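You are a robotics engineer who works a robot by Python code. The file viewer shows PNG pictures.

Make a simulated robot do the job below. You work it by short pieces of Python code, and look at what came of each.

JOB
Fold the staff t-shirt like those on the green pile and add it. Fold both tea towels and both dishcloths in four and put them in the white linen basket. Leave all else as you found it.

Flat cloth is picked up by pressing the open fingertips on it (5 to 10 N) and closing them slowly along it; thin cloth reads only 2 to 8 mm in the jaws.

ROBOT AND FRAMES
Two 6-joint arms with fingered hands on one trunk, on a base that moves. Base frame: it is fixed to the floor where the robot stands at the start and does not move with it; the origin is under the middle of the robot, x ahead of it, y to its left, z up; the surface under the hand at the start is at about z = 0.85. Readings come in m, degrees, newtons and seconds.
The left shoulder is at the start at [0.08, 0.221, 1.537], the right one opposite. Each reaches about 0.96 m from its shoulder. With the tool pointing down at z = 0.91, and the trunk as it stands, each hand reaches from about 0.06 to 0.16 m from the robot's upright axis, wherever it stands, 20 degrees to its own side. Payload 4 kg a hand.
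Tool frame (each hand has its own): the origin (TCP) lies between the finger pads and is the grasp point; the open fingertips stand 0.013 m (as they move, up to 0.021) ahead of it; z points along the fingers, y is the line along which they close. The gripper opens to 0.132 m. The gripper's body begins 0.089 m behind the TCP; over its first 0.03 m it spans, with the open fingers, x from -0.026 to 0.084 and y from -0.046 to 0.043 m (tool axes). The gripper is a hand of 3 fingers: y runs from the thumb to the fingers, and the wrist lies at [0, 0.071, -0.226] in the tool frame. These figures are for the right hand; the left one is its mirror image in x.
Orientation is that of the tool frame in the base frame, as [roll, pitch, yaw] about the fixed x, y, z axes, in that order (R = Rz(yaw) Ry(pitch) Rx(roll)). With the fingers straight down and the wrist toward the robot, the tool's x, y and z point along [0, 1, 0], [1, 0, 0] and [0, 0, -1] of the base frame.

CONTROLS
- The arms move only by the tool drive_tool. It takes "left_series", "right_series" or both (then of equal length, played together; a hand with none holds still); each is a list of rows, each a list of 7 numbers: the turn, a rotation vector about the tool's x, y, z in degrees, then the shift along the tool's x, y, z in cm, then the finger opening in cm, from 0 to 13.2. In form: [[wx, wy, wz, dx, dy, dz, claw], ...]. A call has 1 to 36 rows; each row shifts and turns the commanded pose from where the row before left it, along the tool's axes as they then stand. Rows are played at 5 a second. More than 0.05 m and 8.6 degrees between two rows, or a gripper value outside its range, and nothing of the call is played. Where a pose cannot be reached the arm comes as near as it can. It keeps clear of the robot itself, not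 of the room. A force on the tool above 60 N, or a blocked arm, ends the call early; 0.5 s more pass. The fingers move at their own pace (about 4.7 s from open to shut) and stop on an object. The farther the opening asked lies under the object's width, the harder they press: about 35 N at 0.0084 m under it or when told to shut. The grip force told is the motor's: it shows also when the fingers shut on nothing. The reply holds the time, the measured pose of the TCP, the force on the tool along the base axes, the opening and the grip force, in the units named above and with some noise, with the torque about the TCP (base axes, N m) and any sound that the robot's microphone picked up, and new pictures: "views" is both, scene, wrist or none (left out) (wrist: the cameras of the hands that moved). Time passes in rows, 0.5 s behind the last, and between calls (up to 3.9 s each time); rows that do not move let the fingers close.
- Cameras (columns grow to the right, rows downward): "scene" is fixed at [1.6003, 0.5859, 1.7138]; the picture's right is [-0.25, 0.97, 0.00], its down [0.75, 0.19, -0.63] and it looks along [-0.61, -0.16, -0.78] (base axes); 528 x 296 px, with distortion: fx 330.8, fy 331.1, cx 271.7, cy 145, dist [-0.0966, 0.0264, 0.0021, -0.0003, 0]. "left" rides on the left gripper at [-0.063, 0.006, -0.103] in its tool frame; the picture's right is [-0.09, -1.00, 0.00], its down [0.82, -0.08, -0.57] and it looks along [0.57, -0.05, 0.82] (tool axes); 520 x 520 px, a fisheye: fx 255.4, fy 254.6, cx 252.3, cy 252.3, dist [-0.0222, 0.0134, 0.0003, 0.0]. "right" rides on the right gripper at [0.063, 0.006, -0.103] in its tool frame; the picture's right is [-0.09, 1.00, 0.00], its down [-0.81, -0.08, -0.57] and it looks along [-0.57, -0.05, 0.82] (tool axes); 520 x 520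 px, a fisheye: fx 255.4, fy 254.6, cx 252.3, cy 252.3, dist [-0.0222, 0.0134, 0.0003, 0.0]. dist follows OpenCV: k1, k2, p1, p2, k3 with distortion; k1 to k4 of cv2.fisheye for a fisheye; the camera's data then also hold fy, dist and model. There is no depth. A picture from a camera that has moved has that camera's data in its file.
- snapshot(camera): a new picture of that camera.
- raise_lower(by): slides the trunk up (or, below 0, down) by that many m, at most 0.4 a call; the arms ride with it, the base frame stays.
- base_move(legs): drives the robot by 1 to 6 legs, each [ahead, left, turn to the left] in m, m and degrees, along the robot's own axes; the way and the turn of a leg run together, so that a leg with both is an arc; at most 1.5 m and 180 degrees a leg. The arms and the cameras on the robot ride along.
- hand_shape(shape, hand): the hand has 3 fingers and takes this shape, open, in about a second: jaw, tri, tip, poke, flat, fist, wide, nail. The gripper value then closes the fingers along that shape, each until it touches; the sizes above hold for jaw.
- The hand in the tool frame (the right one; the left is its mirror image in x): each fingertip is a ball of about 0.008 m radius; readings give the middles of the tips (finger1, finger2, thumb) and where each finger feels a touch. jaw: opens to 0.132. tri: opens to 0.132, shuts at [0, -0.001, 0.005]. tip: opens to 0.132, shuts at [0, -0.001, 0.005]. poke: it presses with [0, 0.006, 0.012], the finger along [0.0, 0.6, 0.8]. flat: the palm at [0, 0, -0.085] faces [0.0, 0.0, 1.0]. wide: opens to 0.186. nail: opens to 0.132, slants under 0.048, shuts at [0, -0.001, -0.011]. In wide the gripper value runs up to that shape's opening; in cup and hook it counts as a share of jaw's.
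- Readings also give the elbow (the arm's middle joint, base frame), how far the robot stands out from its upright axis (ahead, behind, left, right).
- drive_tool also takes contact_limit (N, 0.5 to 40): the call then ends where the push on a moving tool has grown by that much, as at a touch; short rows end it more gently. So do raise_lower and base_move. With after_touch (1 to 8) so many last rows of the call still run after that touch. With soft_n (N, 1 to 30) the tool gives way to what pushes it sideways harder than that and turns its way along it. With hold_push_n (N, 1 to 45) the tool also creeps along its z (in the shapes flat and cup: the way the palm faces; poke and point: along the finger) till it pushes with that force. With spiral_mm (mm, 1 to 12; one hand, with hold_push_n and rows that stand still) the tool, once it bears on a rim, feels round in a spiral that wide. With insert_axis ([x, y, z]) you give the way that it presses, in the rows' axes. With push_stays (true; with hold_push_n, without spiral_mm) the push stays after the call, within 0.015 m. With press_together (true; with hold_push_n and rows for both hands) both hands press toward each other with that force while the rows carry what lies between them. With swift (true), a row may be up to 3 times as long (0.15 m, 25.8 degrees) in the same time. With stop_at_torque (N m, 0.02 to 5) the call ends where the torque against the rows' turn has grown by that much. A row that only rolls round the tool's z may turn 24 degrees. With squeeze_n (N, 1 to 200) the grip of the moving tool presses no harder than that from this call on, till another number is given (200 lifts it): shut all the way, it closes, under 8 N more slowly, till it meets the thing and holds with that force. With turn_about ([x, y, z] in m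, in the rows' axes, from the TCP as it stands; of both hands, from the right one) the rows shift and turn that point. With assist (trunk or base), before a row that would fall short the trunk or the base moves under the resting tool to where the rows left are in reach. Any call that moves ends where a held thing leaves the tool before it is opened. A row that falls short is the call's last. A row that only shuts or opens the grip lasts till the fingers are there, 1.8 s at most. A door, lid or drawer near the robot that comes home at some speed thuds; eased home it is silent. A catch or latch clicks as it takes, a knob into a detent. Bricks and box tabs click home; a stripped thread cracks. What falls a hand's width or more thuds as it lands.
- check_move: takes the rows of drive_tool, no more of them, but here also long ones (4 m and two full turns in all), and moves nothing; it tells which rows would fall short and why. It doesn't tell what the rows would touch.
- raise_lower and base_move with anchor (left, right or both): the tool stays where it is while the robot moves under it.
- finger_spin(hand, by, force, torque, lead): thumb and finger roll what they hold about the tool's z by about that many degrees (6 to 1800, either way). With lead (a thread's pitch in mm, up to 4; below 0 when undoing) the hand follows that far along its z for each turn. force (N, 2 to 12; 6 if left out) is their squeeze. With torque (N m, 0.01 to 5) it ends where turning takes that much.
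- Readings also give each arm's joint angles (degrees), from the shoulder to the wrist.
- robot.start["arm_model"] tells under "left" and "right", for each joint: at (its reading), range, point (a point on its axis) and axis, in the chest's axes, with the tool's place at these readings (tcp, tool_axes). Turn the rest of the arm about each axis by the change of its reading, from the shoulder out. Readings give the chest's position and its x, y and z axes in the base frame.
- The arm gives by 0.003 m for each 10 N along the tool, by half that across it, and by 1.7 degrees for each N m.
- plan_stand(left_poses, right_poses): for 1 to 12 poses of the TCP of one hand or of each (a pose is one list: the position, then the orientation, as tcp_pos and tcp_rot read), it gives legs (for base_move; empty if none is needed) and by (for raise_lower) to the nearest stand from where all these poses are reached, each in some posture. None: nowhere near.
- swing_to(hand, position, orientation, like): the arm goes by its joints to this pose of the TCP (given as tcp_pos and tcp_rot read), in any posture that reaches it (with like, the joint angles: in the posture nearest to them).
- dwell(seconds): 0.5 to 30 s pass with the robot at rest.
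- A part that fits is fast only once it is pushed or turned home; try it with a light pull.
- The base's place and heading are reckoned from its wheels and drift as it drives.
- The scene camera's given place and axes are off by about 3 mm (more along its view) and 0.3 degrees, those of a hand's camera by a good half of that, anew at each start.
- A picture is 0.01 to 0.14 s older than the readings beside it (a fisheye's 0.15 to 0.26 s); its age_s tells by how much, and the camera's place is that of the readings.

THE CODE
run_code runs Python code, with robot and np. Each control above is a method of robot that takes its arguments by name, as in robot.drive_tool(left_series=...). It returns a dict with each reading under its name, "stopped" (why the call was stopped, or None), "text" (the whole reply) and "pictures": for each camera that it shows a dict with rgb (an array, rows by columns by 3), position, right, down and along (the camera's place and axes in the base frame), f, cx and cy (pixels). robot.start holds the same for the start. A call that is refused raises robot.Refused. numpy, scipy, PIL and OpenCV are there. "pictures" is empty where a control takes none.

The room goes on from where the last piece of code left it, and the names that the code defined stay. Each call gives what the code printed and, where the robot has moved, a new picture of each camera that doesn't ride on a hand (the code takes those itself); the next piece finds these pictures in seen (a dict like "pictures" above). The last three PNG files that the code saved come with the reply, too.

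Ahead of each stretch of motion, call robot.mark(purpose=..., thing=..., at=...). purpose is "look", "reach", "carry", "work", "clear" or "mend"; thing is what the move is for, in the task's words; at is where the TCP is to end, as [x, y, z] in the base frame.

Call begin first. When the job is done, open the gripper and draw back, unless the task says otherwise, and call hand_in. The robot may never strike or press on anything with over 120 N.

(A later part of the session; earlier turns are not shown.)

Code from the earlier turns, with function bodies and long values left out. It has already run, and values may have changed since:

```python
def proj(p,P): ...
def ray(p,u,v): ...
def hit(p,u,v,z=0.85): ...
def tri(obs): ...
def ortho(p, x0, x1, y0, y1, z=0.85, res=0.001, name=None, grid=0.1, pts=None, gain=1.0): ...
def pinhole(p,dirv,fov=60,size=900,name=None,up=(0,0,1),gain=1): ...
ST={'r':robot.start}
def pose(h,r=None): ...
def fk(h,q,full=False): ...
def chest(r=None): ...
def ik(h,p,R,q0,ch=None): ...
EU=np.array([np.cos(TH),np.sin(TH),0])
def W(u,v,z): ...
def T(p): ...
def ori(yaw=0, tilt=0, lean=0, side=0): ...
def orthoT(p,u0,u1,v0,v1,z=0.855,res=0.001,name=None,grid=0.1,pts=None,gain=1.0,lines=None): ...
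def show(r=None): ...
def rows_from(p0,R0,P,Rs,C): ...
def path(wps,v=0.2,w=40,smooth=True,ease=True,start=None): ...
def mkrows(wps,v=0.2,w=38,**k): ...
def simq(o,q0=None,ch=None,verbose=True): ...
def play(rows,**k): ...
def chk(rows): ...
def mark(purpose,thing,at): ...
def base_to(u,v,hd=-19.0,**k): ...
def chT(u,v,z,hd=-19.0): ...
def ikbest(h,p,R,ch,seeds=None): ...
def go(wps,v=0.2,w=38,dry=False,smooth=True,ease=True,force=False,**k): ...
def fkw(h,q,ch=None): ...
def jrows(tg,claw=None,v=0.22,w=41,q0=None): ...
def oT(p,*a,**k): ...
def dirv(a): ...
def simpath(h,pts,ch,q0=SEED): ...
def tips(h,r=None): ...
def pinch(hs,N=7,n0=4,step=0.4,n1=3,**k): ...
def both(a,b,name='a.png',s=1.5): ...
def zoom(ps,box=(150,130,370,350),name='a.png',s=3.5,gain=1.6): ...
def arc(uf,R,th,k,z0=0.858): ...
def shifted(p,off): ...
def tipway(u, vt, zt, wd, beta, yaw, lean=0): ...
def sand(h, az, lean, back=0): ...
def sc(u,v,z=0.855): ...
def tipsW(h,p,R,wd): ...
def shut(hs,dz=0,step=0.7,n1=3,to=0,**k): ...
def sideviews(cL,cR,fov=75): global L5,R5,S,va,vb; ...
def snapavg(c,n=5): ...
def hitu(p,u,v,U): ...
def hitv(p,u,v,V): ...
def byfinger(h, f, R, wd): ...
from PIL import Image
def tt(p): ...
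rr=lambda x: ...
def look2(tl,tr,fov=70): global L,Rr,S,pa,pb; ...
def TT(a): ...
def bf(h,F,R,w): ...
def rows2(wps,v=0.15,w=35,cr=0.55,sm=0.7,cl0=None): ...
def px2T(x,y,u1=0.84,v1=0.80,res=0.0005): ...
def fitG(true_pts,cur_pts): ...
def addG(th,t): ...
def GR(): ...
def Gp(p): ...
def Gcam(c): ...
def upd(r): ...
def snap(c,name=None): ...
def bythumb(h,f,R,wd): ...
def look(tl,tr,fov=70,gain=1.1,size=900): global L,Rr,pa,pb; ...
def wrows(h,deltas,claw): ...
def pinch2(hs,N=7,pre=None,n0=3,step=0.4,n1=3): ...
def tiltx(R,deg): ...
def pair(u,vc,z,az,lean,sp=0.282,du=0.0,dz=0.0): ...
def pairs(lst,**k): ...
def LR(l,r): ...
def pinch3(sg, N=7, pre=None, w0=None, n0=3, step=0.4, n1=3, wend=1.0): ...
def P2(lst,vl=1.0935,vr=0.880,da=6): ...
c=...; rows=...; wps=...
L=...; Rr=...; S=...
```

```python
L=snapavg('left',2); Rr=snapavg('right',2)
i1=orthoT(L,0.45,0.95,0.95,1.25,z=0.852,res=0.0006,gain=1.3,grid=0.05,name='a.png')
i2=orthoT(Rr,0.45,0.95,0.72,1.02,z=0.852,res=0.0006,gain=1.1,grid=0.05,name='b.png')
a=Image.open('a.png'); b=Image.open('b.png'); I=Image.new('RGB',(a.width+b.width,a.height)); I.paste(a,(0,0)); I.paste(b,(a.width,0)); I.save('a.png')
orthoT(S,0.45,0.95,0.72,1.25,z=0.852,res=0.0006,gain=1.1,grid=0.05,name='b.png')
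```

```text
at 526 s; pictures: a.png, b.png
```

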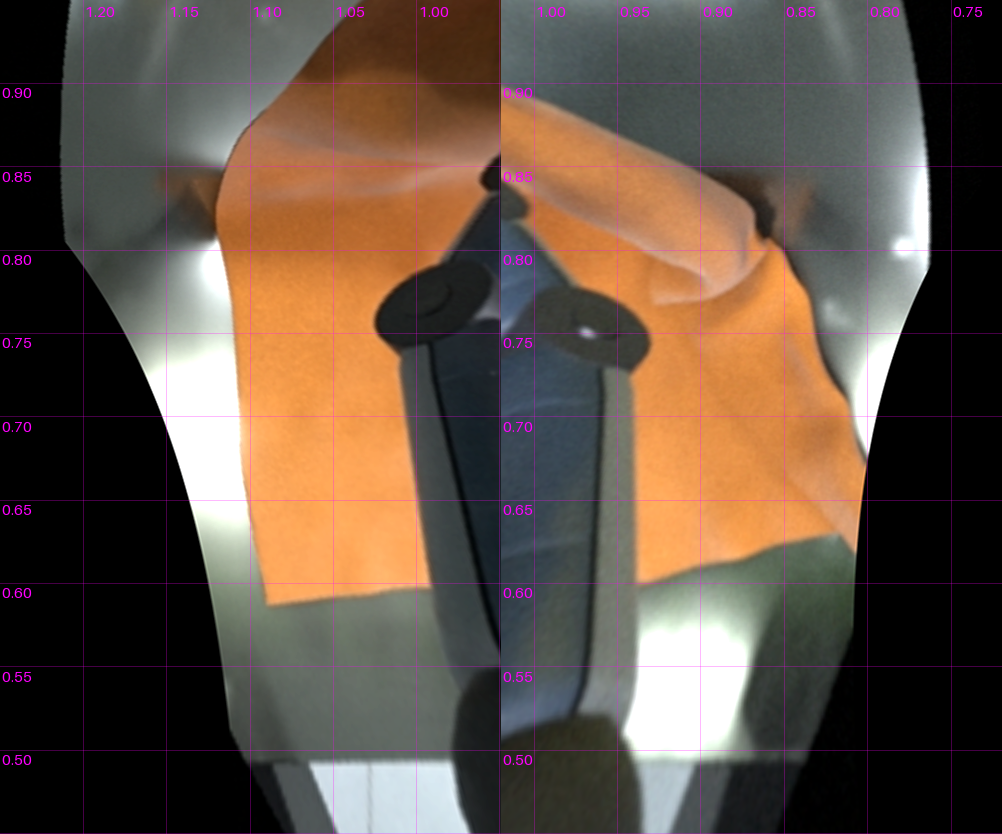

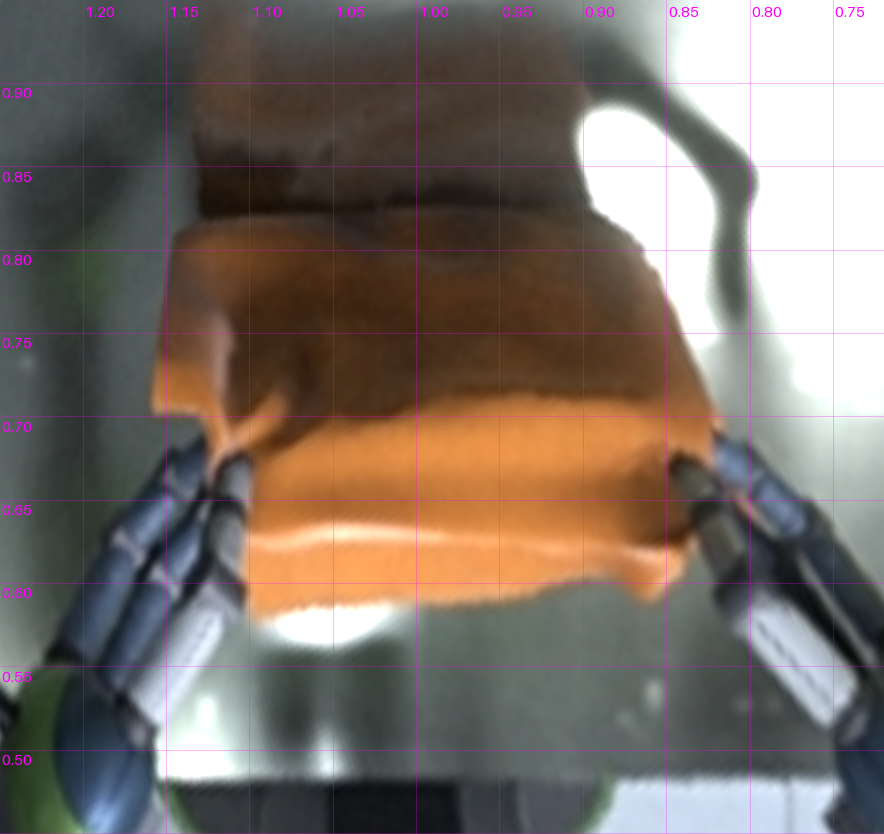

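```python
pa=pinhole(L,W(0.82,1.09,0.96)-np.array(L['position']),fov=85,size=900,name='a.png',gain=1.5,up=EU)
pb=pinhole(Rr,W(0.81,0.88,0.96)-np.array(Rr['position']),fov=85,size=900,name='b.png',gain=1.2,up=EU)
print(tt(L['position']),tt(Rr['position']))
S=snapavg('scene',8); Image.fromarray(S['rgb'][120:245,290:430]).resize((1120,1000),Image.LANCZOS).point(lambda x:min(255,int(x*1.4))).save('c.png')
```

```text
[0.815 1.196 1.117] [0.825 0.778 1.116]
at 526 s; pictures: a.png, b.png, c.png
```

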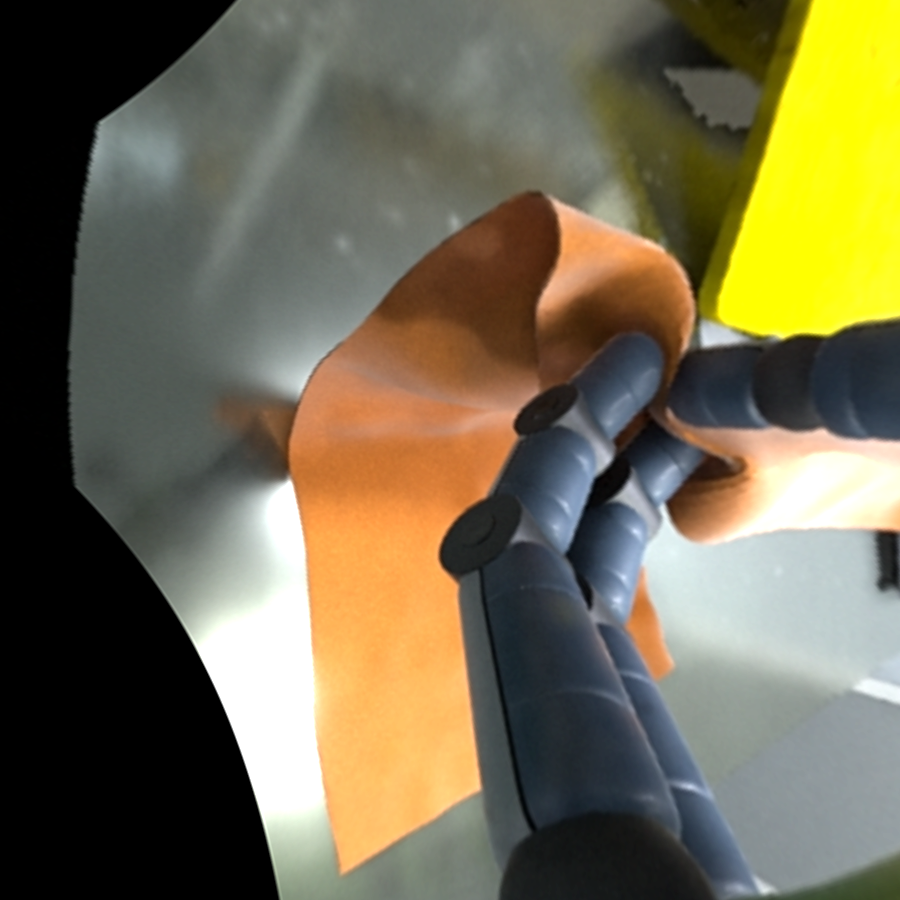

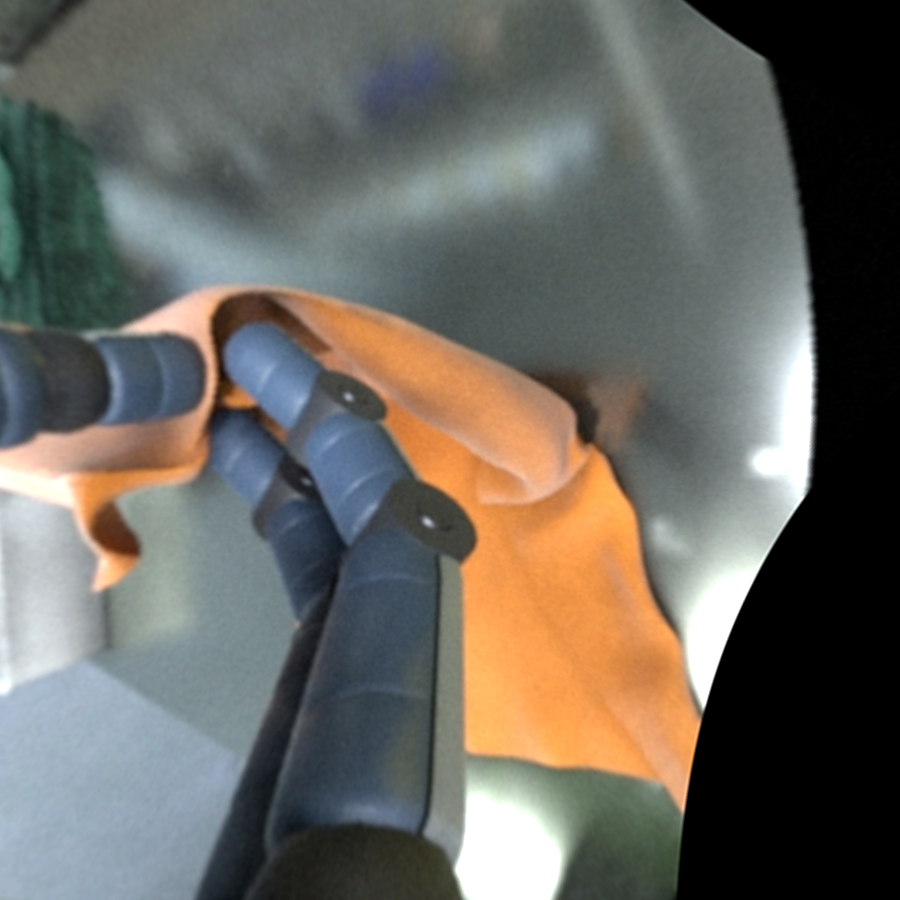

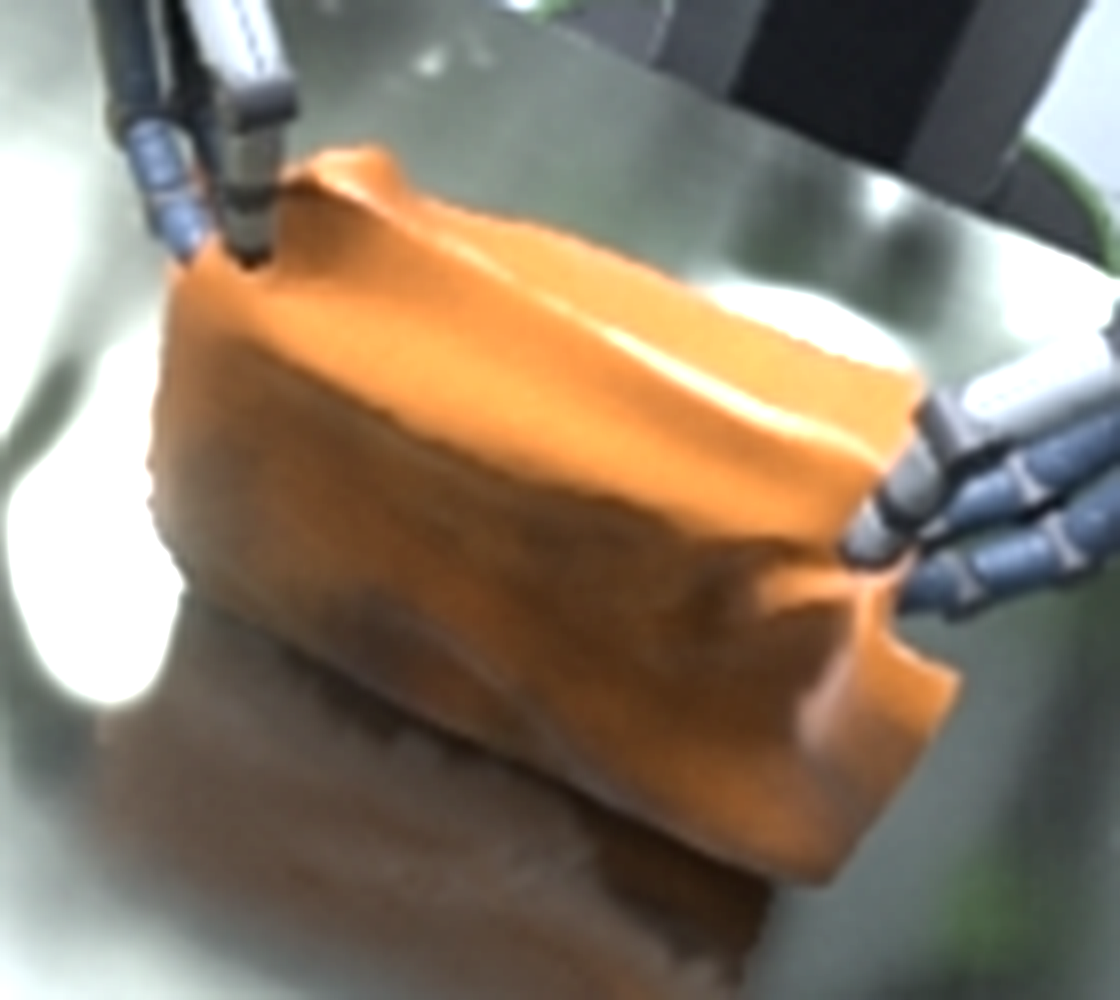

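```python
addG(0.0,W(-0.011,0.011,0)[:2]); show()
mark('work','orange tea towel',W(1.03,1.12,0.875))
r=base_to(0.165,1.0,anchor='both')
def P3(lst,sp=0.2125):
    return LR([(u,vc+sp/2,z,a,ln) for u,vc,z,a,ln in lst],[(u+0.005,vc-sp/2,z,a+4,ln) for u,vc,z,a,ln in lst])
wps=P3([(0.925,1.012,0.965,40,45),(1.005,1.022,0.895,38,40),(1.035,1.026,0.877,38,38)])
rows=rows2(wps,v=[0.12,0.11,0.07]); c=chk(rows)
```

```text
t 525.7 stopped: None base [0.3536, 0.9247, -18.76] T [0.033 0.989] chest z 1.3842000000000003
  left [0.8189 1.106  1.0546] [-130.1, 0.1, -153.06] F [1.3, 0.8, -2.2] w 0.0074 f 35.3 q [5.0, 28.1, 0.0, 81.1, 74.2, -51.9, 114.5]
  right [0.8195 0.8935 1.0558] [-129.8, 0.1, -58.66] F [0.5, 1.7, -3.2] w 0.0089 f 34.8 q [4.4, 30.7, 0.0, 76.9, 78.2, -56.3, 111.0]
   ["left joints allow a turn about the tool's z of: [310.0, -30.0]", "right joints allow a turn about the tool's z of: [40.0, -310.0]"]
t 529.8 stopped: None base [0.4798, 0.8909, -18.86] T [0.164 0.999] chest z 1.3842000000000003
  left [0.8194 1.1073 1.055 ] [-130.1, 0.1, -153.26] F [1.9, 0.3, -1.6] w 0.0074 f 35.1 q [5.5, 8.8, 0.0, 109.4, 68.2, -55.2, 124.9]
  right [0.8206 0.8947 1.056 ] [-129.8, 0.0, -58.96] F [1.4, 1.3, -3.3] w 0.0089 f 35.3 q [6.8, 11.4, 0.0, 105.9, 73.5, -60.8, 121.5]
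left hand would fall short: row 15 (row 15: the arm is stretched; short by 0.014 m and 1.0 degrees; the last pose is in reach with the trunk moved by -0.05 m; with assist the robot looks for a place from which the rows are in reach)
right hand would fall short: row 14, 15 (row 14: the arm is stretched; short by 0.013 m and 1.0 degrees; the last pose is in reach with the trunk moved by -0.05 m; with assist the robot looks for a place from which the rows are in reach)
left fingertips at the last pose, as now bent (base frame): [[1.365, 0.829, 0.872], [1.346, 0.814, 0.871], [1.36, 0.816, 0.88]]
right fingertips at the last pose, as now bent (base frame): [[1.312, 0.6, 0.87], [1.299, 0.621, 0.868], [1.316, 0.616, 0.882]]
at 530 s; pictures: scene
```

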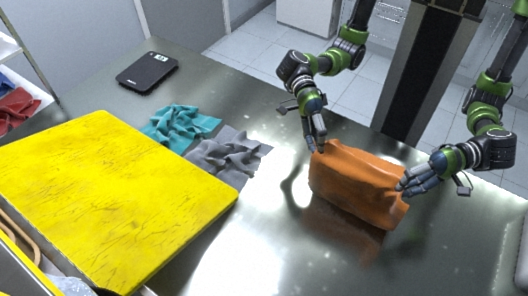

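```python
wps=P3([(0.922,1.012,0.965,38,48),(1.0,1.02,0.897,36,48),(1.03,1.023,0.88,36,48)])
rows=rows2(wps,v=[0.12,0.11,0.07]); c=chk(rows)
if 'fall short' not in c['text']:
    r=play(rows); show(r)
    S=snapavg('scene',4); 
    orthoT(S,0.45,1.15,0.70,1.30,z=0.853,res=0.0007,gain=1.1,grid=0.05,name='a.png')
    L=snap('left'); Rr=snap('right'); both(L,Rr,'b.png')
```

```text
left hand would fall short: row 15 (row 15: the arm is stretched; short by 0.01 m and 0.0 degrees; the last pose is in reach with the trunk moved by -0.15 m; with assist the robot looks for a place from which the rows are in reach)
right hand would fall short: row 14, 15 (row 14: the arm is stretched; short by 0.009 m and 0.0 degrees; the last pose is in reach with the trunk moved by -0.05 m; with assist the robot looks for a place from which the rows are in reach)
left fingertips at the last pose, as now bent (base frame): [[1.36, 0.827, 0.875], [1.342, 0.811, 0.874], [1.354, 0.815, 0.883]]
right fingertips at the last pose, as now bent (base frame): [[1.307, 0.599, 0.872], [1.295, 0.62, 0.871], [1.309, 0.613, 0.886]]
at 530 s; pictures: scene
```

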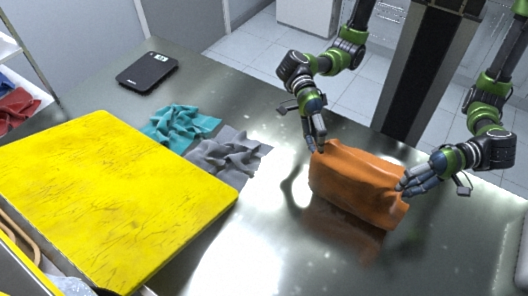

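```python
for az,ln in ((24,42),(18,42),(12,42)):
    wps=P3([(0.922,1.012,0.965,(38+az)/2,46),(1.0,1.02,0.897,az,ln),(1.03,1.023,0.879,az,ln)])
    rows=rows2(wps,v=[0.12,0.11,0.07]); c=chk(rows)
    if 'fall short' not in c['text']: break
if 'fall short' not in c['text']:
    r=play(rows); show(r)
    S=snapavg('scene',4); 
    orthoT(S,0.45,1.15,0.70,1.30,z=0.853,res=0.0007,gain=1.1,grid=0.05,name='a.png')
    L=snap('left'); Rr=snap('right'); both(L,Rr,'b.png')
```

```text
every row is in reach
left fingertips at the last pose, as now bent (base frame): [[1.357, 0.829, 0.874], [1.343, 0.809, 0.873], [1.355, 0.815, 0.882]]
right fingertips at the last pose, as now bent (base frame): [[1.304, 0.598, 0.872], [1.297, 0.621, 0.87], [1.31, 0.612, 0.884]]
t 533.9 stopped: None base [0.4797, 0.8909, -18.86] T [0.164 0.999] chest z 1.3841000000000003
  left [1.0319 1.1292 0.8772] [-138.0, -0.1, -133.16] F [1.5, -1.4, -2.2] w 0.0074 f 35.2 q [-0.7, 40.7, 0.0, 34.5, 104.4, -24.0, 71.0]
  right [1.0378 0.9177 0.8762] [-138.0, 0.3, -81.06] F [0.8, 4.3, -1.6] w 0.0091 f 34.7 q [-4.1, 48.0, 0.0, 20.2, 117.8, -26.9, 56.2]
   ["left joints allow a turn about the tool's z of: [20.0, -120.0]", "right joints allow a turn about the tool's z of: [20.0, 0.0]"]
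at 534 s; pictures: scene, a.png, b.png
```

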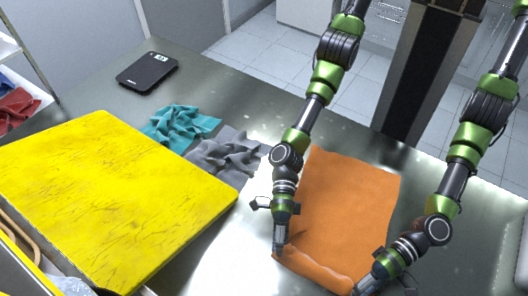

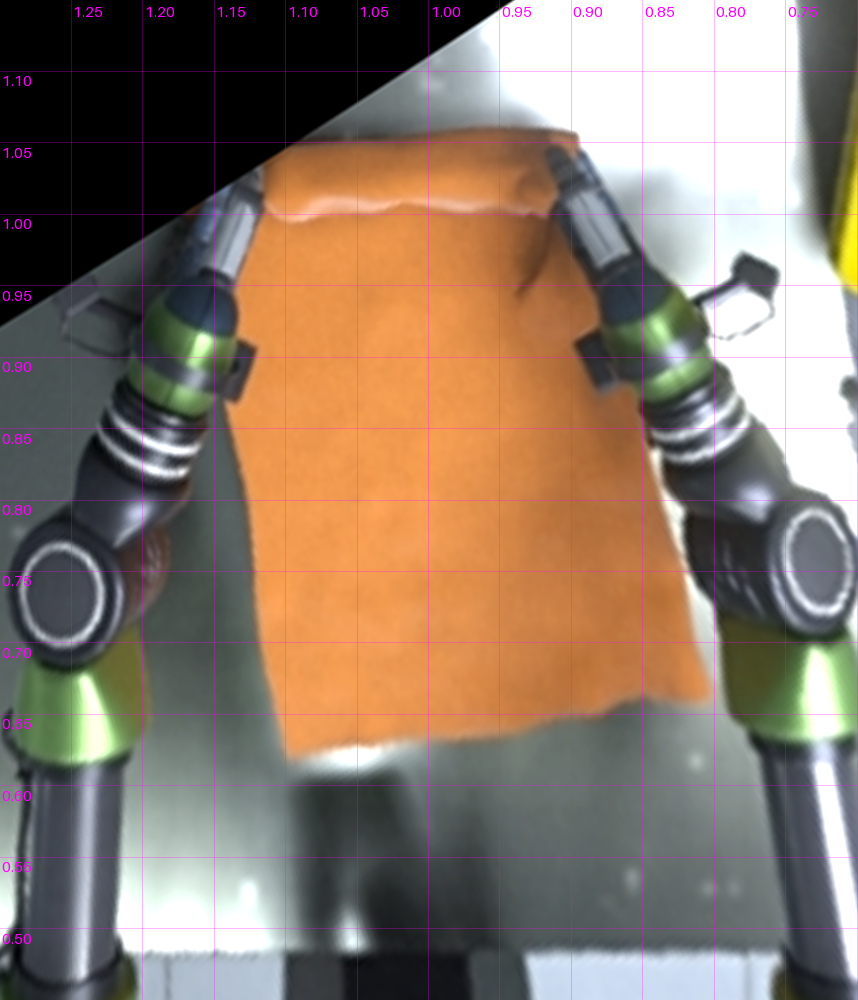

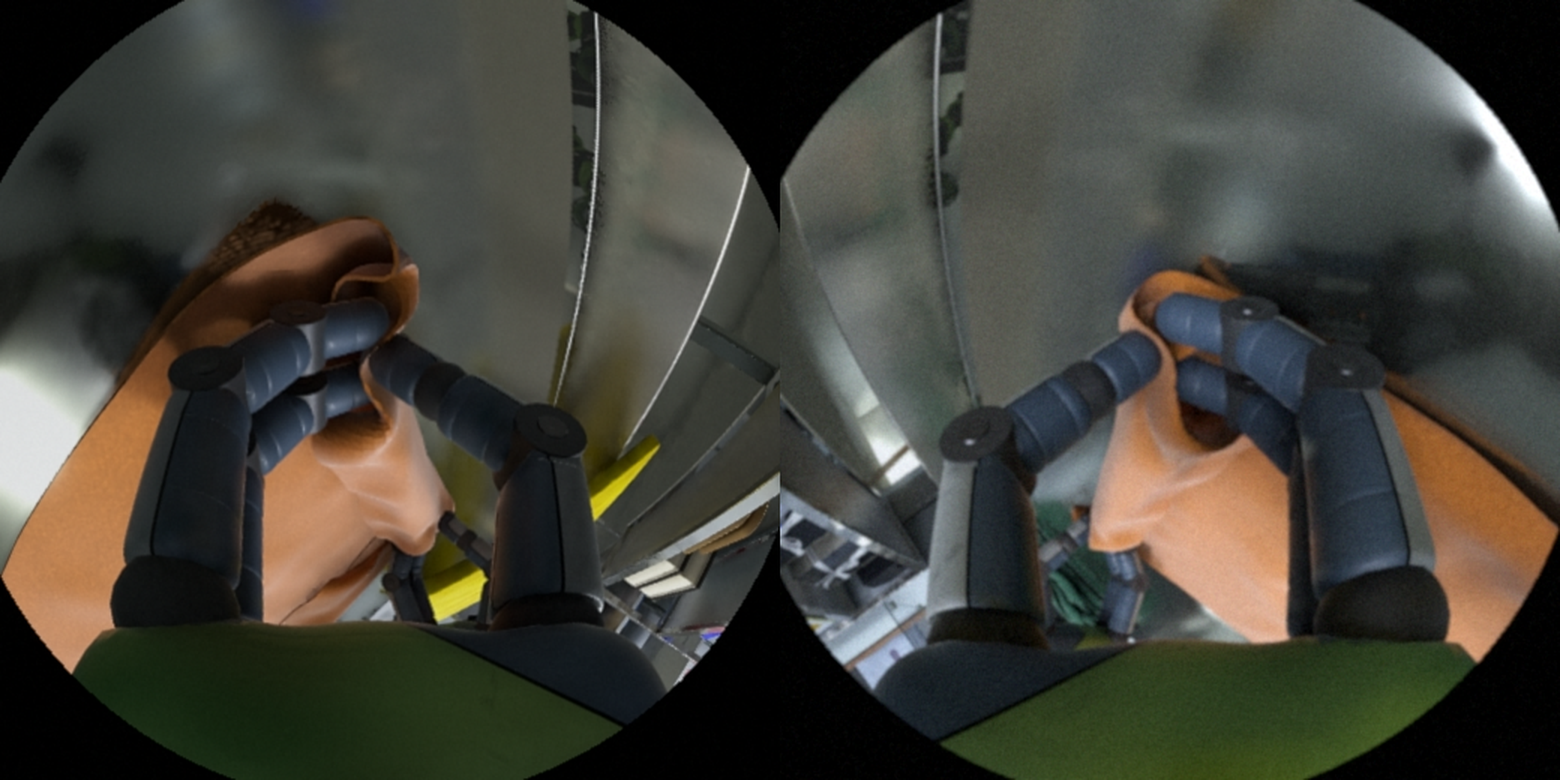

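```python
def longrows(wps):
    out={}
    for h in wps:
        p,R=pose(h); rs=[]
        for q,Q,c in wps[h]:
            rs.append([*map(float,np.degrees((R.inv()*Q).as_rotvec())),*map(float,R.inv().apply(q-p)*100),float(c)]); p,R=q,Q
        out[h]=rs
    return out
def chT2(): 
    x,y,hd=ST['r']['robot x, y, heading']; p=T([x,y,0]); return chT(p[0],p[1],ST['r']['chest position'][2])
seqL=[(W(0.99,1.16,0.93),sand('left',-24,40),4),(W(0.855,1.10,0.93),ori(180),4),(W(0.855,1.10,0.862),ori(185),4),(W(0.88,1.10,1.0),sand('left',-5,20),0),(W(0.93,1.10,1.11),sand('left',-10,40),0),(W(0.80,1.10,0.98),sand('left',-15,50),0),(W(0.69,1.10,0.88),sand('left',-15,55),0)]
seqR=[(W(0.99,0.89,0.93),sand('right',28,40),4),(W(0.89,0.895,0.93),ori(-170),4),(W(0.89,0.895,0.862),ori(-170),4),(W(0.90,0.895,1.0),sand('right',10,20),0),(W(0.93,0.895,1.11),sand('right',10,40),0),(W(0.80,0.895,0.98),sand('right',15,50),0),(W(0.69,0.895,0.88),sand('right',15,55),0)]
c=chk(longrows({'left':seqL,'right':seqR}))
for h,s in (('left',seqL),('right',seqR)):
    simpath(h,[(p,R) for p,R,_ in s],chT2(),np.array(ST['r'][h+'_joint angles'],float))
print([ (j['range']) for j in robot.start['arm_model']['left']['joints']] if 'joints' in robot.start['arm_model']['left'] else robot.start['arm_model']['left'].keys())
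```

```text
left hand would fall short: row 2, 3, 4, 5, 6, 7 (row 2: joint 6 at its end (1 is at the shoulder); short by 0.073 m and 23.0 degrees; another posture of the arm reaches the last pose; with assist the robot looks for a place from which the rows are in reach)
right hand would fall short: row 2, 3, 4, 5, 6, 7 (row 2: joint 6 at its end (1 is at the shoulder); short by 0.026 m and 11.0 degrees; another posture of the arm reaches the last pose; with assist the robot looks for a place from which the rows are in reach)
left fingertips at the last pose, as now bent (base frame): [[1.018, 0.884, 0.876], [1.007, 0.863, 0.876], [1.016, 0.872, 0.885]]
right fingertips at the last pose, as now bent (base frame): [[0.96, 0.663, 0.874], [0.959, 0.687, 0.873], [0.966, 0.675, 0.888]]
   left [0.99, 1.16, 0.93] [2, 31, 0, 61, 65, -29, 113] 0.0
   left [0.855, 1.1, 0.93] [-8, 30, 0, 79, 7, -68, 172] 0.0595
   left [0.855, 1.1, 0.862] [-6, 28, 0, 69, 10, -56, 172] 0.0713
   left [0.88, 1.1, 1.0] [-8, 24, 0, 94, 7, -57, 172] 0.0381
   left [0.93, 1.1, 1.11] [-8, 27, 0, 99, 8, -45, 172] 0.0155
   left [0.8, 1.1, 0.98] [-10, -3, 0, 110, 16, -17, 164] 0.0
   left [0.69, 1.1, 0.88] [-16, -21, 0, 105, 8, 10, 172] 0.0028
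   right [0.99, 0.89, 0.93] [-2, 32, 0, 58, 66, -28, 112] 0.0
   right [0.89, 0.895, 0.93] [-9, 36, 0, 69, 6, -65, 172] 0.0229
   right [0.89, 0.895, 0.862] [-9, 35, 0, 58, 7, -54, 172] 0.0193
   right [0.9, 0.895, 1.0] [-8, 27, 0, 89, 7, -56, 172] 0.0196
   right [0.93, 0.895, 1.11] [-8, 27, 0, 99, 8, -45, 172] 0.0149
   right [0.8, 0.895, 0.98] [-10, -3, 0, 110, 17, -18, 163] 0.0
   right [0.69, 0.895, 0.88] [-15, -21, 0, 105, 8, 10, 172] 0.0037
dict_keys(['at', 'range', 'point', 'axis', 'slides', 'tcp', 'tool_axes'])
at 534 s; pictures: scene
```

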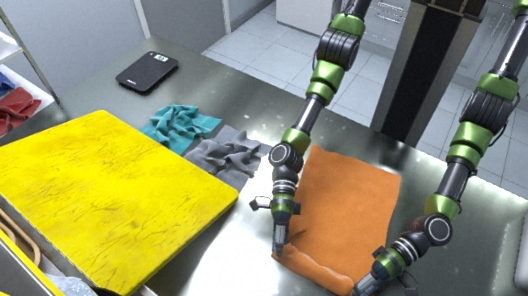

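```python
seqL=[(W(0.99,1.16,0.93),sand('left',-24,40),4),(W(0.90,1.14,0.97),ori(90,0,15),4),(W(0.855,1.10,0.93),ori(10),4),(W(0.855,1.10,0.862),ori(10),4),(W(0.87,1.10,1.0),ori(5,0,10),0),(W(0.88,1.10,1.11),ori(0,0,25),0),(W(0.76,1.10,0.98),ori(0,0,40),0),(W(0.63,1.10,0.88),ori(0,0,50),0)]
seqR=[(W(0.99,0.89,0.93),sand('right',28,40),4),(W(0.90,0.87,0.97),ori(-90,0,15),4),(W(0.89,0.895,0.93),ori(10),4),(W(0.89,0.895,0.862),ori(10),4),(W(0.88,0.895,1.0),ori(5,0,10),0),(W(0.88,0.895,1.11),ori(0,0,25),0),(W(0.76,0.895,0.98),ori(0,0,40),0),(W(0.63,0.895,0.88),ori(0,0,50),0)]
c=chk(longrows({'left':seqL,'right':seqR}))
for ch in (chT2(),chT(0.195,1.0,1.384),chT(0.165,1.0,1.25),chT(0.195,1.0,1.25)):
    print('--')
    for h,s in (('left',seqL),('right',seqR)):
        simpath(h,[(p,R) for p,R,_ in s],ch,np.array(ST['r'][h+'_joint angles'],float))
print(robot.start['arm_model']['left']['range'])
```

```text
left hand would fall short: row 3, 4, 5, 6, 7, 8 (row 3: joint 5 at its end (1 is at the shoulder); short by 0.034 m and 39.0 degrees; another posture of the arm reaches the last pose; with assist the robot looks for a place from which the rows are in reach)
right hand would fall short: row 3, 4, 5, 6, 7, 8 (row 3: the arm is stretched; short by 0.016 m and 33.0 degrees; another posture of the arm reaches the last pose; with assist the robot looks for a place from which the rows are in reach)
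left fingertips at the last pose, as now bent (base frame): [[0.957, 0.875, 0.883], [0.963, 0.898, 0.882], [0.952, 0.889, 0.877]]
right fingertips at the last pose, as now bent (base frame): [[0.913, 0.7, 0.885], [0.908, 0.676, 0.887], [0.898, 0.691, 0.875]]
--
   left [0.99, 1.16, 0.93] [2, 31, 0, 61, 65, -29, 113] 0.0
   left [0.9, 1.14, 0.97] [-1, 39, 0, 69, 40, -92, 93] 0.0
   left [0.855, 1.1, 0.93] [-9, 66, 0, 12, 13, -114, 20] 0.0071
   left [0.855, 1.1, 0.862] [-9, 61, 0, 12, 13, -106, 19] 0.0228
   left [0.87, 1.1, 1.0] [-10, 76, 0, 2, 9, -112, 15] 0.0191
   left [0.88, 1.1, 1.11] [-11, 85, 0, 2, 3, -115, 13] 0.0612
   left [0.76, 1.1, 0.98] [-16, 72, 0, 2, 0, -109, 21] 0.1597
   left [0.63, 1.1, 0.88] [-37, 54, 0, 2, -16, -93, 62] 0.2241
   right [0.99, 0.89, 0.93] [-2, 32, 0, 58, 66, -28, 112] 0.0
   right [0.9, 0.87, 0.97] [-2, 39, 0, 69, 39, -91, 93] 0.0
   right [0.89, 0.895, 0.93] [-10, 67, 0, 12, 0, -112, 0] 0.0306
   right [0.89, 0.895, 0.862] [-10, 61, 0, 12, 0, -104, 0] 0.0457
   right [0.88, 0.895, 1.0] [-10, 77, 0, 2, 2, -111, 6] 0.0118
   right [0.88, 0.895, 1.11] [-11, 85, 0, 2, 3, -115, 12] 0.0615
   right [0.76, 0.895, 0.98] [-16, 72, 0, 2, 0, -109, 21] 0.1602
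   right [0.63, 0.895, 0.88] [-36, 54, 0, 2, -16, -93, 62] 0.2249
--
   left [0.99, 1.16, 0.93] [2, 25, 0, 70, 59, -30, 120] 0.0
   left [0.9, 1.14, 0.97] [-1, 34, 0, 78, 40, -95, 95] 0.0
   left [0.855, 1.1, 0.93] [-9, 70, 0, 2, 13, -112, 20] 0.01
   left [0.855, 1.1, 0.862] [-9, 60, 0, 12, 13, -109, 20] 0.0044
   left [0.87, 1.1, 1.0] [-10, 76, 0, 2, 9, -115, 16] 0.0385
   left [0.88, 1.1, 1.11] [-12, 85, 0, 2, 4, -115, 15] 0.0842
   left [0.76, 1.1, 0.98] [-18, 71, 0, 2, 0, -112, 24] 0.1781
   left [0.63, 1.1, 0.88] [-43, 50, 0, 2, -20, -92, 74] 0.2362
   right [0.99, 0.89, 0.93] [-2, 26, 0, 68, 60, -30, 119] 0.0
   right [0.9, 0.87, 0.97] [-2, 34, 0, 78, 40, -94, 96] 0.0
   right [0.89, 0.895, 0.93] [-11, 67, 0, 11, 0, -115, 1] 0.0113
   right [0.89, 0.895, 0.862] [-11, 61, 0, 12, 0, -107, 1] 0.0268
   right [0.88, 0.895, 1.0] [-11, 76, 0, 2, 2, -115, 7] 0.0315
   right [0.88, 0.895, 1.11] [-12, 84, 0, 2, 3, -115, 14] 0.0851
   right [0.76, 0.895, 0.98] [-17, 71, 0, 2, 0, -112, 23] 0.1791
   right [0.63, 0.895, 0.88] [-42, 50, 0, 2, -20, -92, 73] 0.238
--
   left [0.99, 1.16, 0.93] [2, 33, 0, 79, 41, -42, 142] 0.0
   left [0.9, 1.14, 0.97] [-1, 47, 0, 78, 41, -105, 104] 0.0
   left [0.855, 1.1, 0.93] [-10, 80, 0, 2, 14, -115, 25] 0.0431
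   left [0.855, 1.1, 0.862] [-9, 75, 0, 2, 14, -115, 21] 0.0076
   left [0.87, 1.1, 1.0] [-10, 86, 0, 2, 10, -115, 20] 0.0578
   left [0.88, 1.1, 1.11] [-12, 95, 0, 2, 4, -115, 15] 0.0821
   left [0.76, 1.1, 0.98] [-17, 83, 0, 2, 0, -115, 25] 0.1828
   left [0.63, 1.1, 0.88] [-31, 68, 0, 2, -7, -115, 52] 0.2645
   right [0.99, 0.89, 0.93] [-2, 34, 0, 78, 41, -41, 142] 0.0
   right [0.9, 0.87, 0.97] [-2, 47, 0, 78, 41, -104, 104] 0.0
   right [0.89, 0.895, 0.93] [-10, 81, 0, 2, 0, -115, 0] 0.0331
   right [0.89, 0.895, 0.862] [-10, 75, 0, 4, 0, -115, 0] 0.0197
   right [0.88, 0.895, 1.0] [-10, 86, 0, 2, 2, -115, 7] 0.0539
   right [0.88, 0.895, 1.11] [-11, 95, 0, 2, 3, -115, 15] 0.0833
   right [0.76, 0.895, 0.98] [-16, 83, 0, 2, 0, -115, 24] 0.184
   right [0.63, 0.895, 0.88] [-30, 68, 0, 2, -7, -115, 51] 0.2663
--
   left [0.99, 1.16, 0.93] [2, 29, 0, 87, 39, -44, 145] 0.0
   left [0.9, 1.14, 0.97] [-1, 43, 0, 86, 42, -108, 107] 0.0
   left [0.855, 1.1, 0.93] [-10, 79, 0, 2, 15, -115, 27] 0.0663
   left [0.855, 1.1, 0.862] [-10, 74, 0, 2, 14, -115, 23] 0.032
   left [0.87, 1.1, 1.0] [-11, 85, 0, 2, 10, -115, 22] 0.0842
   left [0.88, 1.1, 1.11] [-12, 95, 0, 2, 4, -115, 18] 0.1104
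   left [0.76, 1.1, 0.98] [-19, 82, 0, 2, 0, -115, 30] 0.2054
   left [0.63, 1.1, 0.88] [-36, 66, 0, 2, -9, -115, 60] 0.2802
   right [0.99, 0.89, 0.93] [-2, 30, 0, 86, 39, -44, 145] 0.0
   right [0.9, 0.87, 0.97] [-2, 43, 0, 86, 42, -107, 107] 0.0
   right [0.89, 0.895, 0.93] [-11, 80, 0, 2, 0, -115, 1] 0.0496
   right [0.89, 0.895, 0.862] [-11, 75, 0, 2, 0, -115, 1] 0.0134
   right [0.88, 0.895, 1.0] [-11, 85, 0, 2, 3, -115, 9] 0.0804
   right [0.88, 0.895, 1.11] [-12, 95, 0, 2, 4, -115, 17] 0.1117
   right [0.76, 0.895, 0.98] [-18, 82, 0, 2, 0, -115, 29] 0.2068
   right [0.63, 0.895, 0.88] [-35, 66, 0, 2, -9, -115, 60] 0.2821
[[-107.0, 107.0], [-66.0, 124.0], [0.0, 0.0], [2.0, 147.0], [-164.0, 164.0], [-115.0, 115.0], [-172.0, 172.0]]
at 534 s; pictures: scene
```

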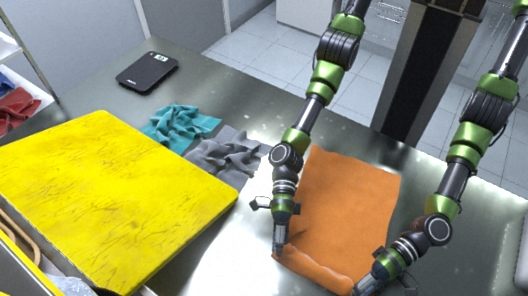

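```python
mark('reach','orange tea towel',W(0.86,1.10,0.95))
def rel(h,w=3.4):
    p,R=pose(h); return (p-R.apply([0,(w-0.8)/200*0.6,0]),R,w)
a=rel('left'); b=rel('right')
wps={'left':[a,(a[0]+W(-0.035,0.025,0.028),a[1],4.2),(W(0.93,1.13,0.955),sand('left',-22,22),4.2),(W(0.86,1.10,0.95),ori(160),4.2)],
     'right':[b,(b[0]+W(-0.035,-0.025,0.028),b[1],4.2),(W(0.94,0.895,0.955),sand('right',24,22),4.2),(W(0.89,0.895,0.95),ori(-160),4.2)]}
rows=rows2(wps,v=[0.05,0.07,0.14,0.12]); c=chk(rows)
if 'fall short' not in c['text']:
    r=play(rows); show(r)
    S=snapavg('scene',4); 
    orthoT(S,0.55,1.15,0.72,1.26,z=0.853,res=0.0007,gain=1.1,grid=0.05,name='a.png')
    L=snapavg('left',2); Rr=snapavg('right',2)
    i1=orthoT(L,0.55,1.15,0.95,1.25,z=0.853,res=0.0007,gain=1.3,grid=0.05,name='b.png')
    i2=orthoT(Rr,0.55,1.15,0.75,1.05,z=0.853,res=0.0007,gain=1.1,grid=0.05,name='c.png')
```

```text
every row is in reach
left fingertips at the last pose, as now bent (base frame): [[1.18, 0.844, 0.949], [1.168, 0.824, 0.948], [1.182, 0.829, 0.951]]
right fingertips at the last pose, as now bent (base frame): [[1.149, 0.613, 0.949], [1.144, 0.637, 0.949], [1.162, 0.626, 0.952]]
t 539.0 stopped: None base [0.4797, 0.8909, -18.86] T [0.164 0.999] chest z 1.3842000000000003
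  left [0.8589 1.1001 0.9504] [179.8, -0.0, -128.46] F [1.1, 1.0, -0.8] w 0.0413 f 0.1 q [-10.1, 30.0, 0.0, 83.3, 6.2, -73.7, 171.0]
  right [0.8873 0.8944 0.9523] [-180.0, -0.3, -89.06] F [-0.3, 0.2, -0.3] w 0.0413 f 0.0 q [-9.3, 34.2, 0.0, 76.4, 6.9, -70.9, 169.4]
   ["left joints allow a turn about the tool's z of: [100.0, 0.0]", "right joints allow a turn about the tool's z of: [0.0, -110.0]"]
at 539 s; pictures: scene, a.png, b.png, c.png
```

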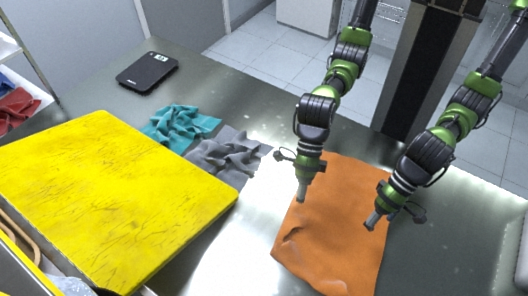

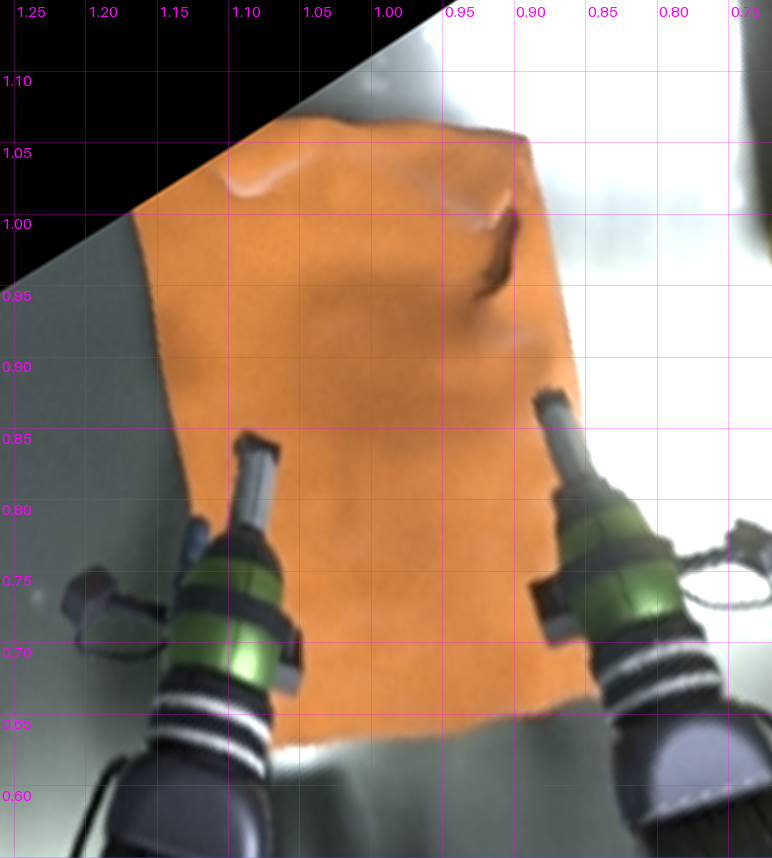

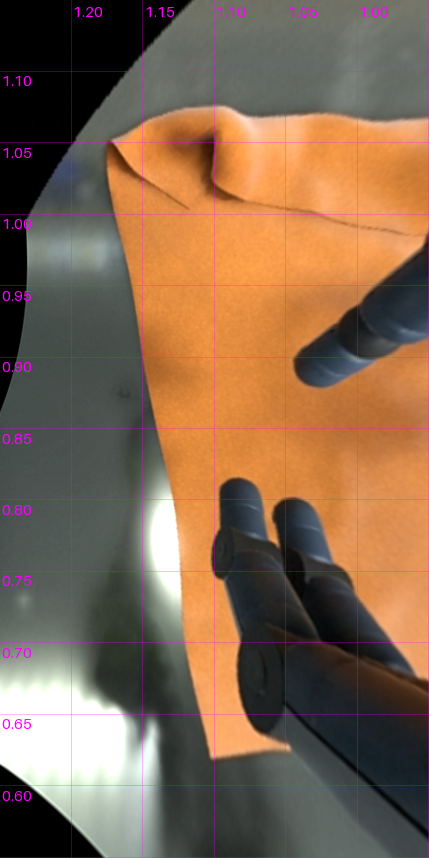

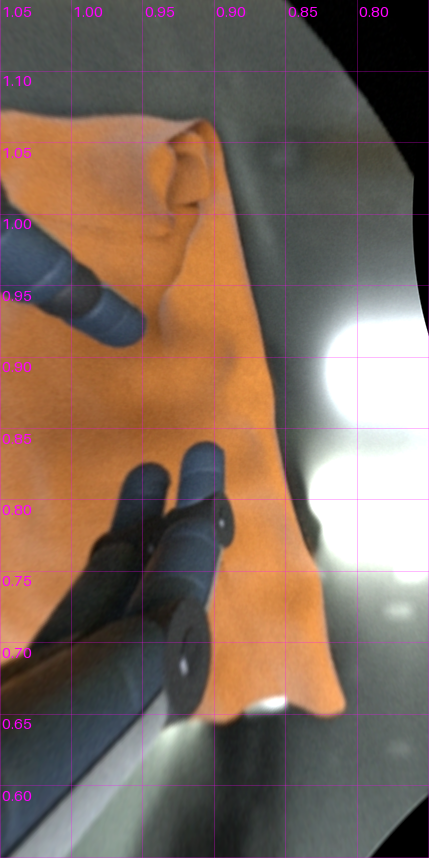

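```python
mark('reach','orange tea towel',W(0.863,1.103,0.862))
RL=ori(160); RR=ori(-161)
wps={'left':[(W(0.863,1.102,0.90),RL,4.6),(W(0.863,1.102,0.872),RL,4.6)],'right':[(W(0.895,0.897,0.90),RR,4.6),(W(0.895,0.897,0.872),RR,4.6)]}
rows=rows2(wps,v=[0.13,0.07]); c=chk(rows)
if 'fall short' not in c['text']:
    r=play(rows); show(r); print(np.round(tips('left'),3),np.round(tips('right'),3))
    r=pinch3({'left':-1,'right':-1},N=8)
    look((0.878,1.095,0.86),(0.91,0.903,0.86),fov=60,gain=1.2)
```

```text
every row is in reach
left fingertips at the last pose, as now bent (base frame): [[1.165, 0.859, 0.868], [1.152, 0.839, 0.867], [1.207, 0.815, 0.869]]
right fingertips at the last pose, as now bent (base frame): [[1.135, 0.612, 0.868], [1.133, 0.636, 0.867], [1.192, 0.629, 0.869]]
t 540.9 stopped: None base [0.4797, 0.8909, -18.86] T [0.164 0.999] chest z 1.3842000000000003
  left [0.8631 1.1015 0.8729] [-179.7, 0.0, -129.46] F [0.8, 1.3, -0.8] w 0.0454 f 0.1 q [-9.7, 27.9, 0.0, 73.4, 7.9, -61.5, 167.9]
  right [0.8948 0.8964 0.872 ] [179.8, 0.2, -90.06] F [0.2, 0.3, -0.2] w 0.0449 f 0.1 q [-9.4, 34.0, 0.0, 63.3, 7.3, -57.9, 168.8]
   ["left joints allow a turn about the tool's z of: [110.0, 0.0]", "right joints allow a turn about the tool's z of: [0.0, -80.0]"]
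[[0.839 1.124 0.868]
 [0.829 1.101 0.866]
 [0.893 1.09  0.87 ]] [[0.869 0.876 0.867]
 [0.861 0.898 0.866]
 [0.926 0.908 0.868]]
t 545.3 stopped: None base [0.4797, 0.8909, -18.86] T [0.164 0.999] chest z 1.3842000000000003
  left [0.8803 1.0952 0.861 ] [-179.4, 0.1, -129.56] F [-0.6, 2.0, 9.1] w 0.0118 f 35.5 q [-10.0, 31.3, 0.0, 65.6, 8.0, -56.9, 167.5]
  right [0.9122 0.903  0.8625] [-180.0, 0.1, -90.06] F [-0.4, -0.1, 7.8] w 0.0125 f 34.8 q [-9.7, 38.1, 0.0, 54.3, 7.5, -52.9, 168.4]
   ['left_mean force: [0.02, 1.79, 8.32]', 'right_mean force: [-0.8, -0.19, 8.03]', "left joints allow a turn about the tool's z of: [80.0, 0.0]", "right joints allow a turn about the tool's z of: [0.0, -60.0]"]
at 545 s; pictures: scene, a.png, b.png
```

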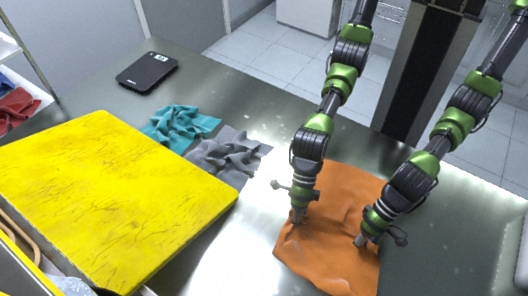

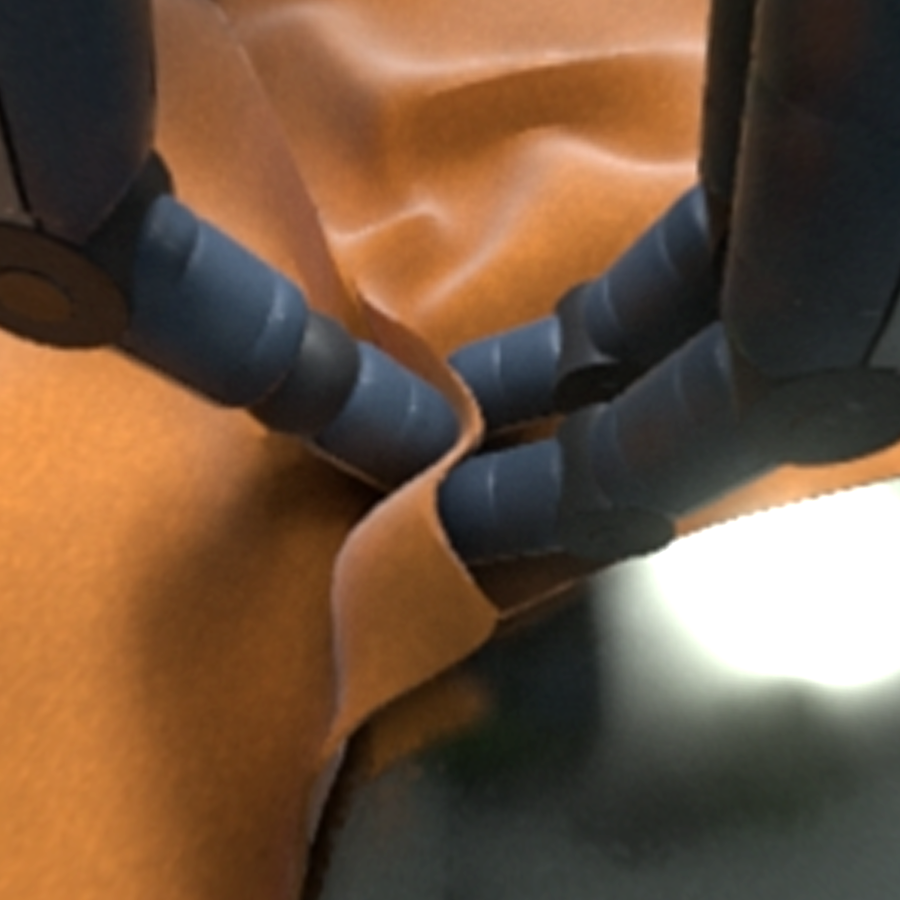

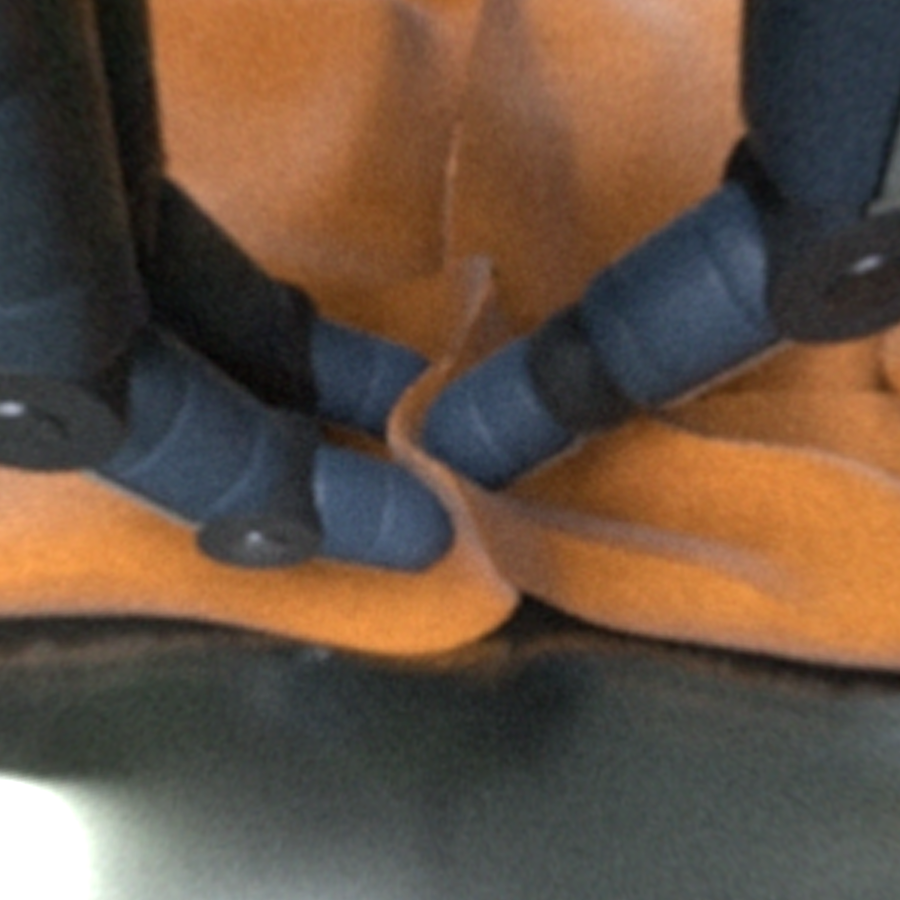

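```python
mark('work','orange tea towel',W(0.93,1.10,1.125))
wps=LR([(0.881,1.0955,0.885,20,0),(0.90,1.098,1.0,21,15),(0.93,1.099,1.125,22,35)],[(0.912,0.903,0.886,19,0),(0.918,0.903,1.0,20,15),(0.93,0.903,1.125,22,35)])
rows=rows2(wps,v=[0.07,0.13,0.13]); c=chk(rows)
if 'fall short' not in c['text']:
    r=play(rows); show(r)
    S=snapavg('scene',3); Image.fromarray(S['rgb'][130:296,230:450]).resize((1320,996),Image.LANCZOS).point(lambda x:min(255,int(x*1.3))).save('a.png')
    L=snap('left'); Rr=snap('right'); both(L,Rr,'b.png')
```

```text
every row is in reach
left fingertips at the last pose, as now bent (base frame): [[1.251, 0.825, 1.116], [1.237, 0.805, 1.116], [1.251, 0.81, 1.125]]
right fingertips at the last pose, as now bent (base frame): [[1.194, 0.611, 1.115], [1.19, 0.635, 1.114], [1.201, 0.624, 1.124]]
t 548.6 stopped: None base [0.4797, 0.8909, -18.86] T [0.164 0.999] chest z 1.3841000000000003
  left [0.9314 1.0984 1.1207] [-145.3, 0.0, -130.66] F [2.2, 0.9, -2.6] w 0.0103 f 34.9 q [-5.9, 30.1, 0.0, 99.6, 18.2, -56.7, 165.5]
  right [0.9296 0.9036 1.1205] [-145.1, -0.1, -86.86] F [0.7, 0.9, -1.9] w 0.0106 f 34.7 q [-6.3, 29.9, 0.0, 99.8, 18.4, -56.6, 165.3]
   ["left joints allow a turn about the tool's z of: [110.0, 0.0]", "right joints allow a turn about the tool's z of: [0.0, -110.0]"]
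at 550 s; pictures: scene, a.png, b.png
```

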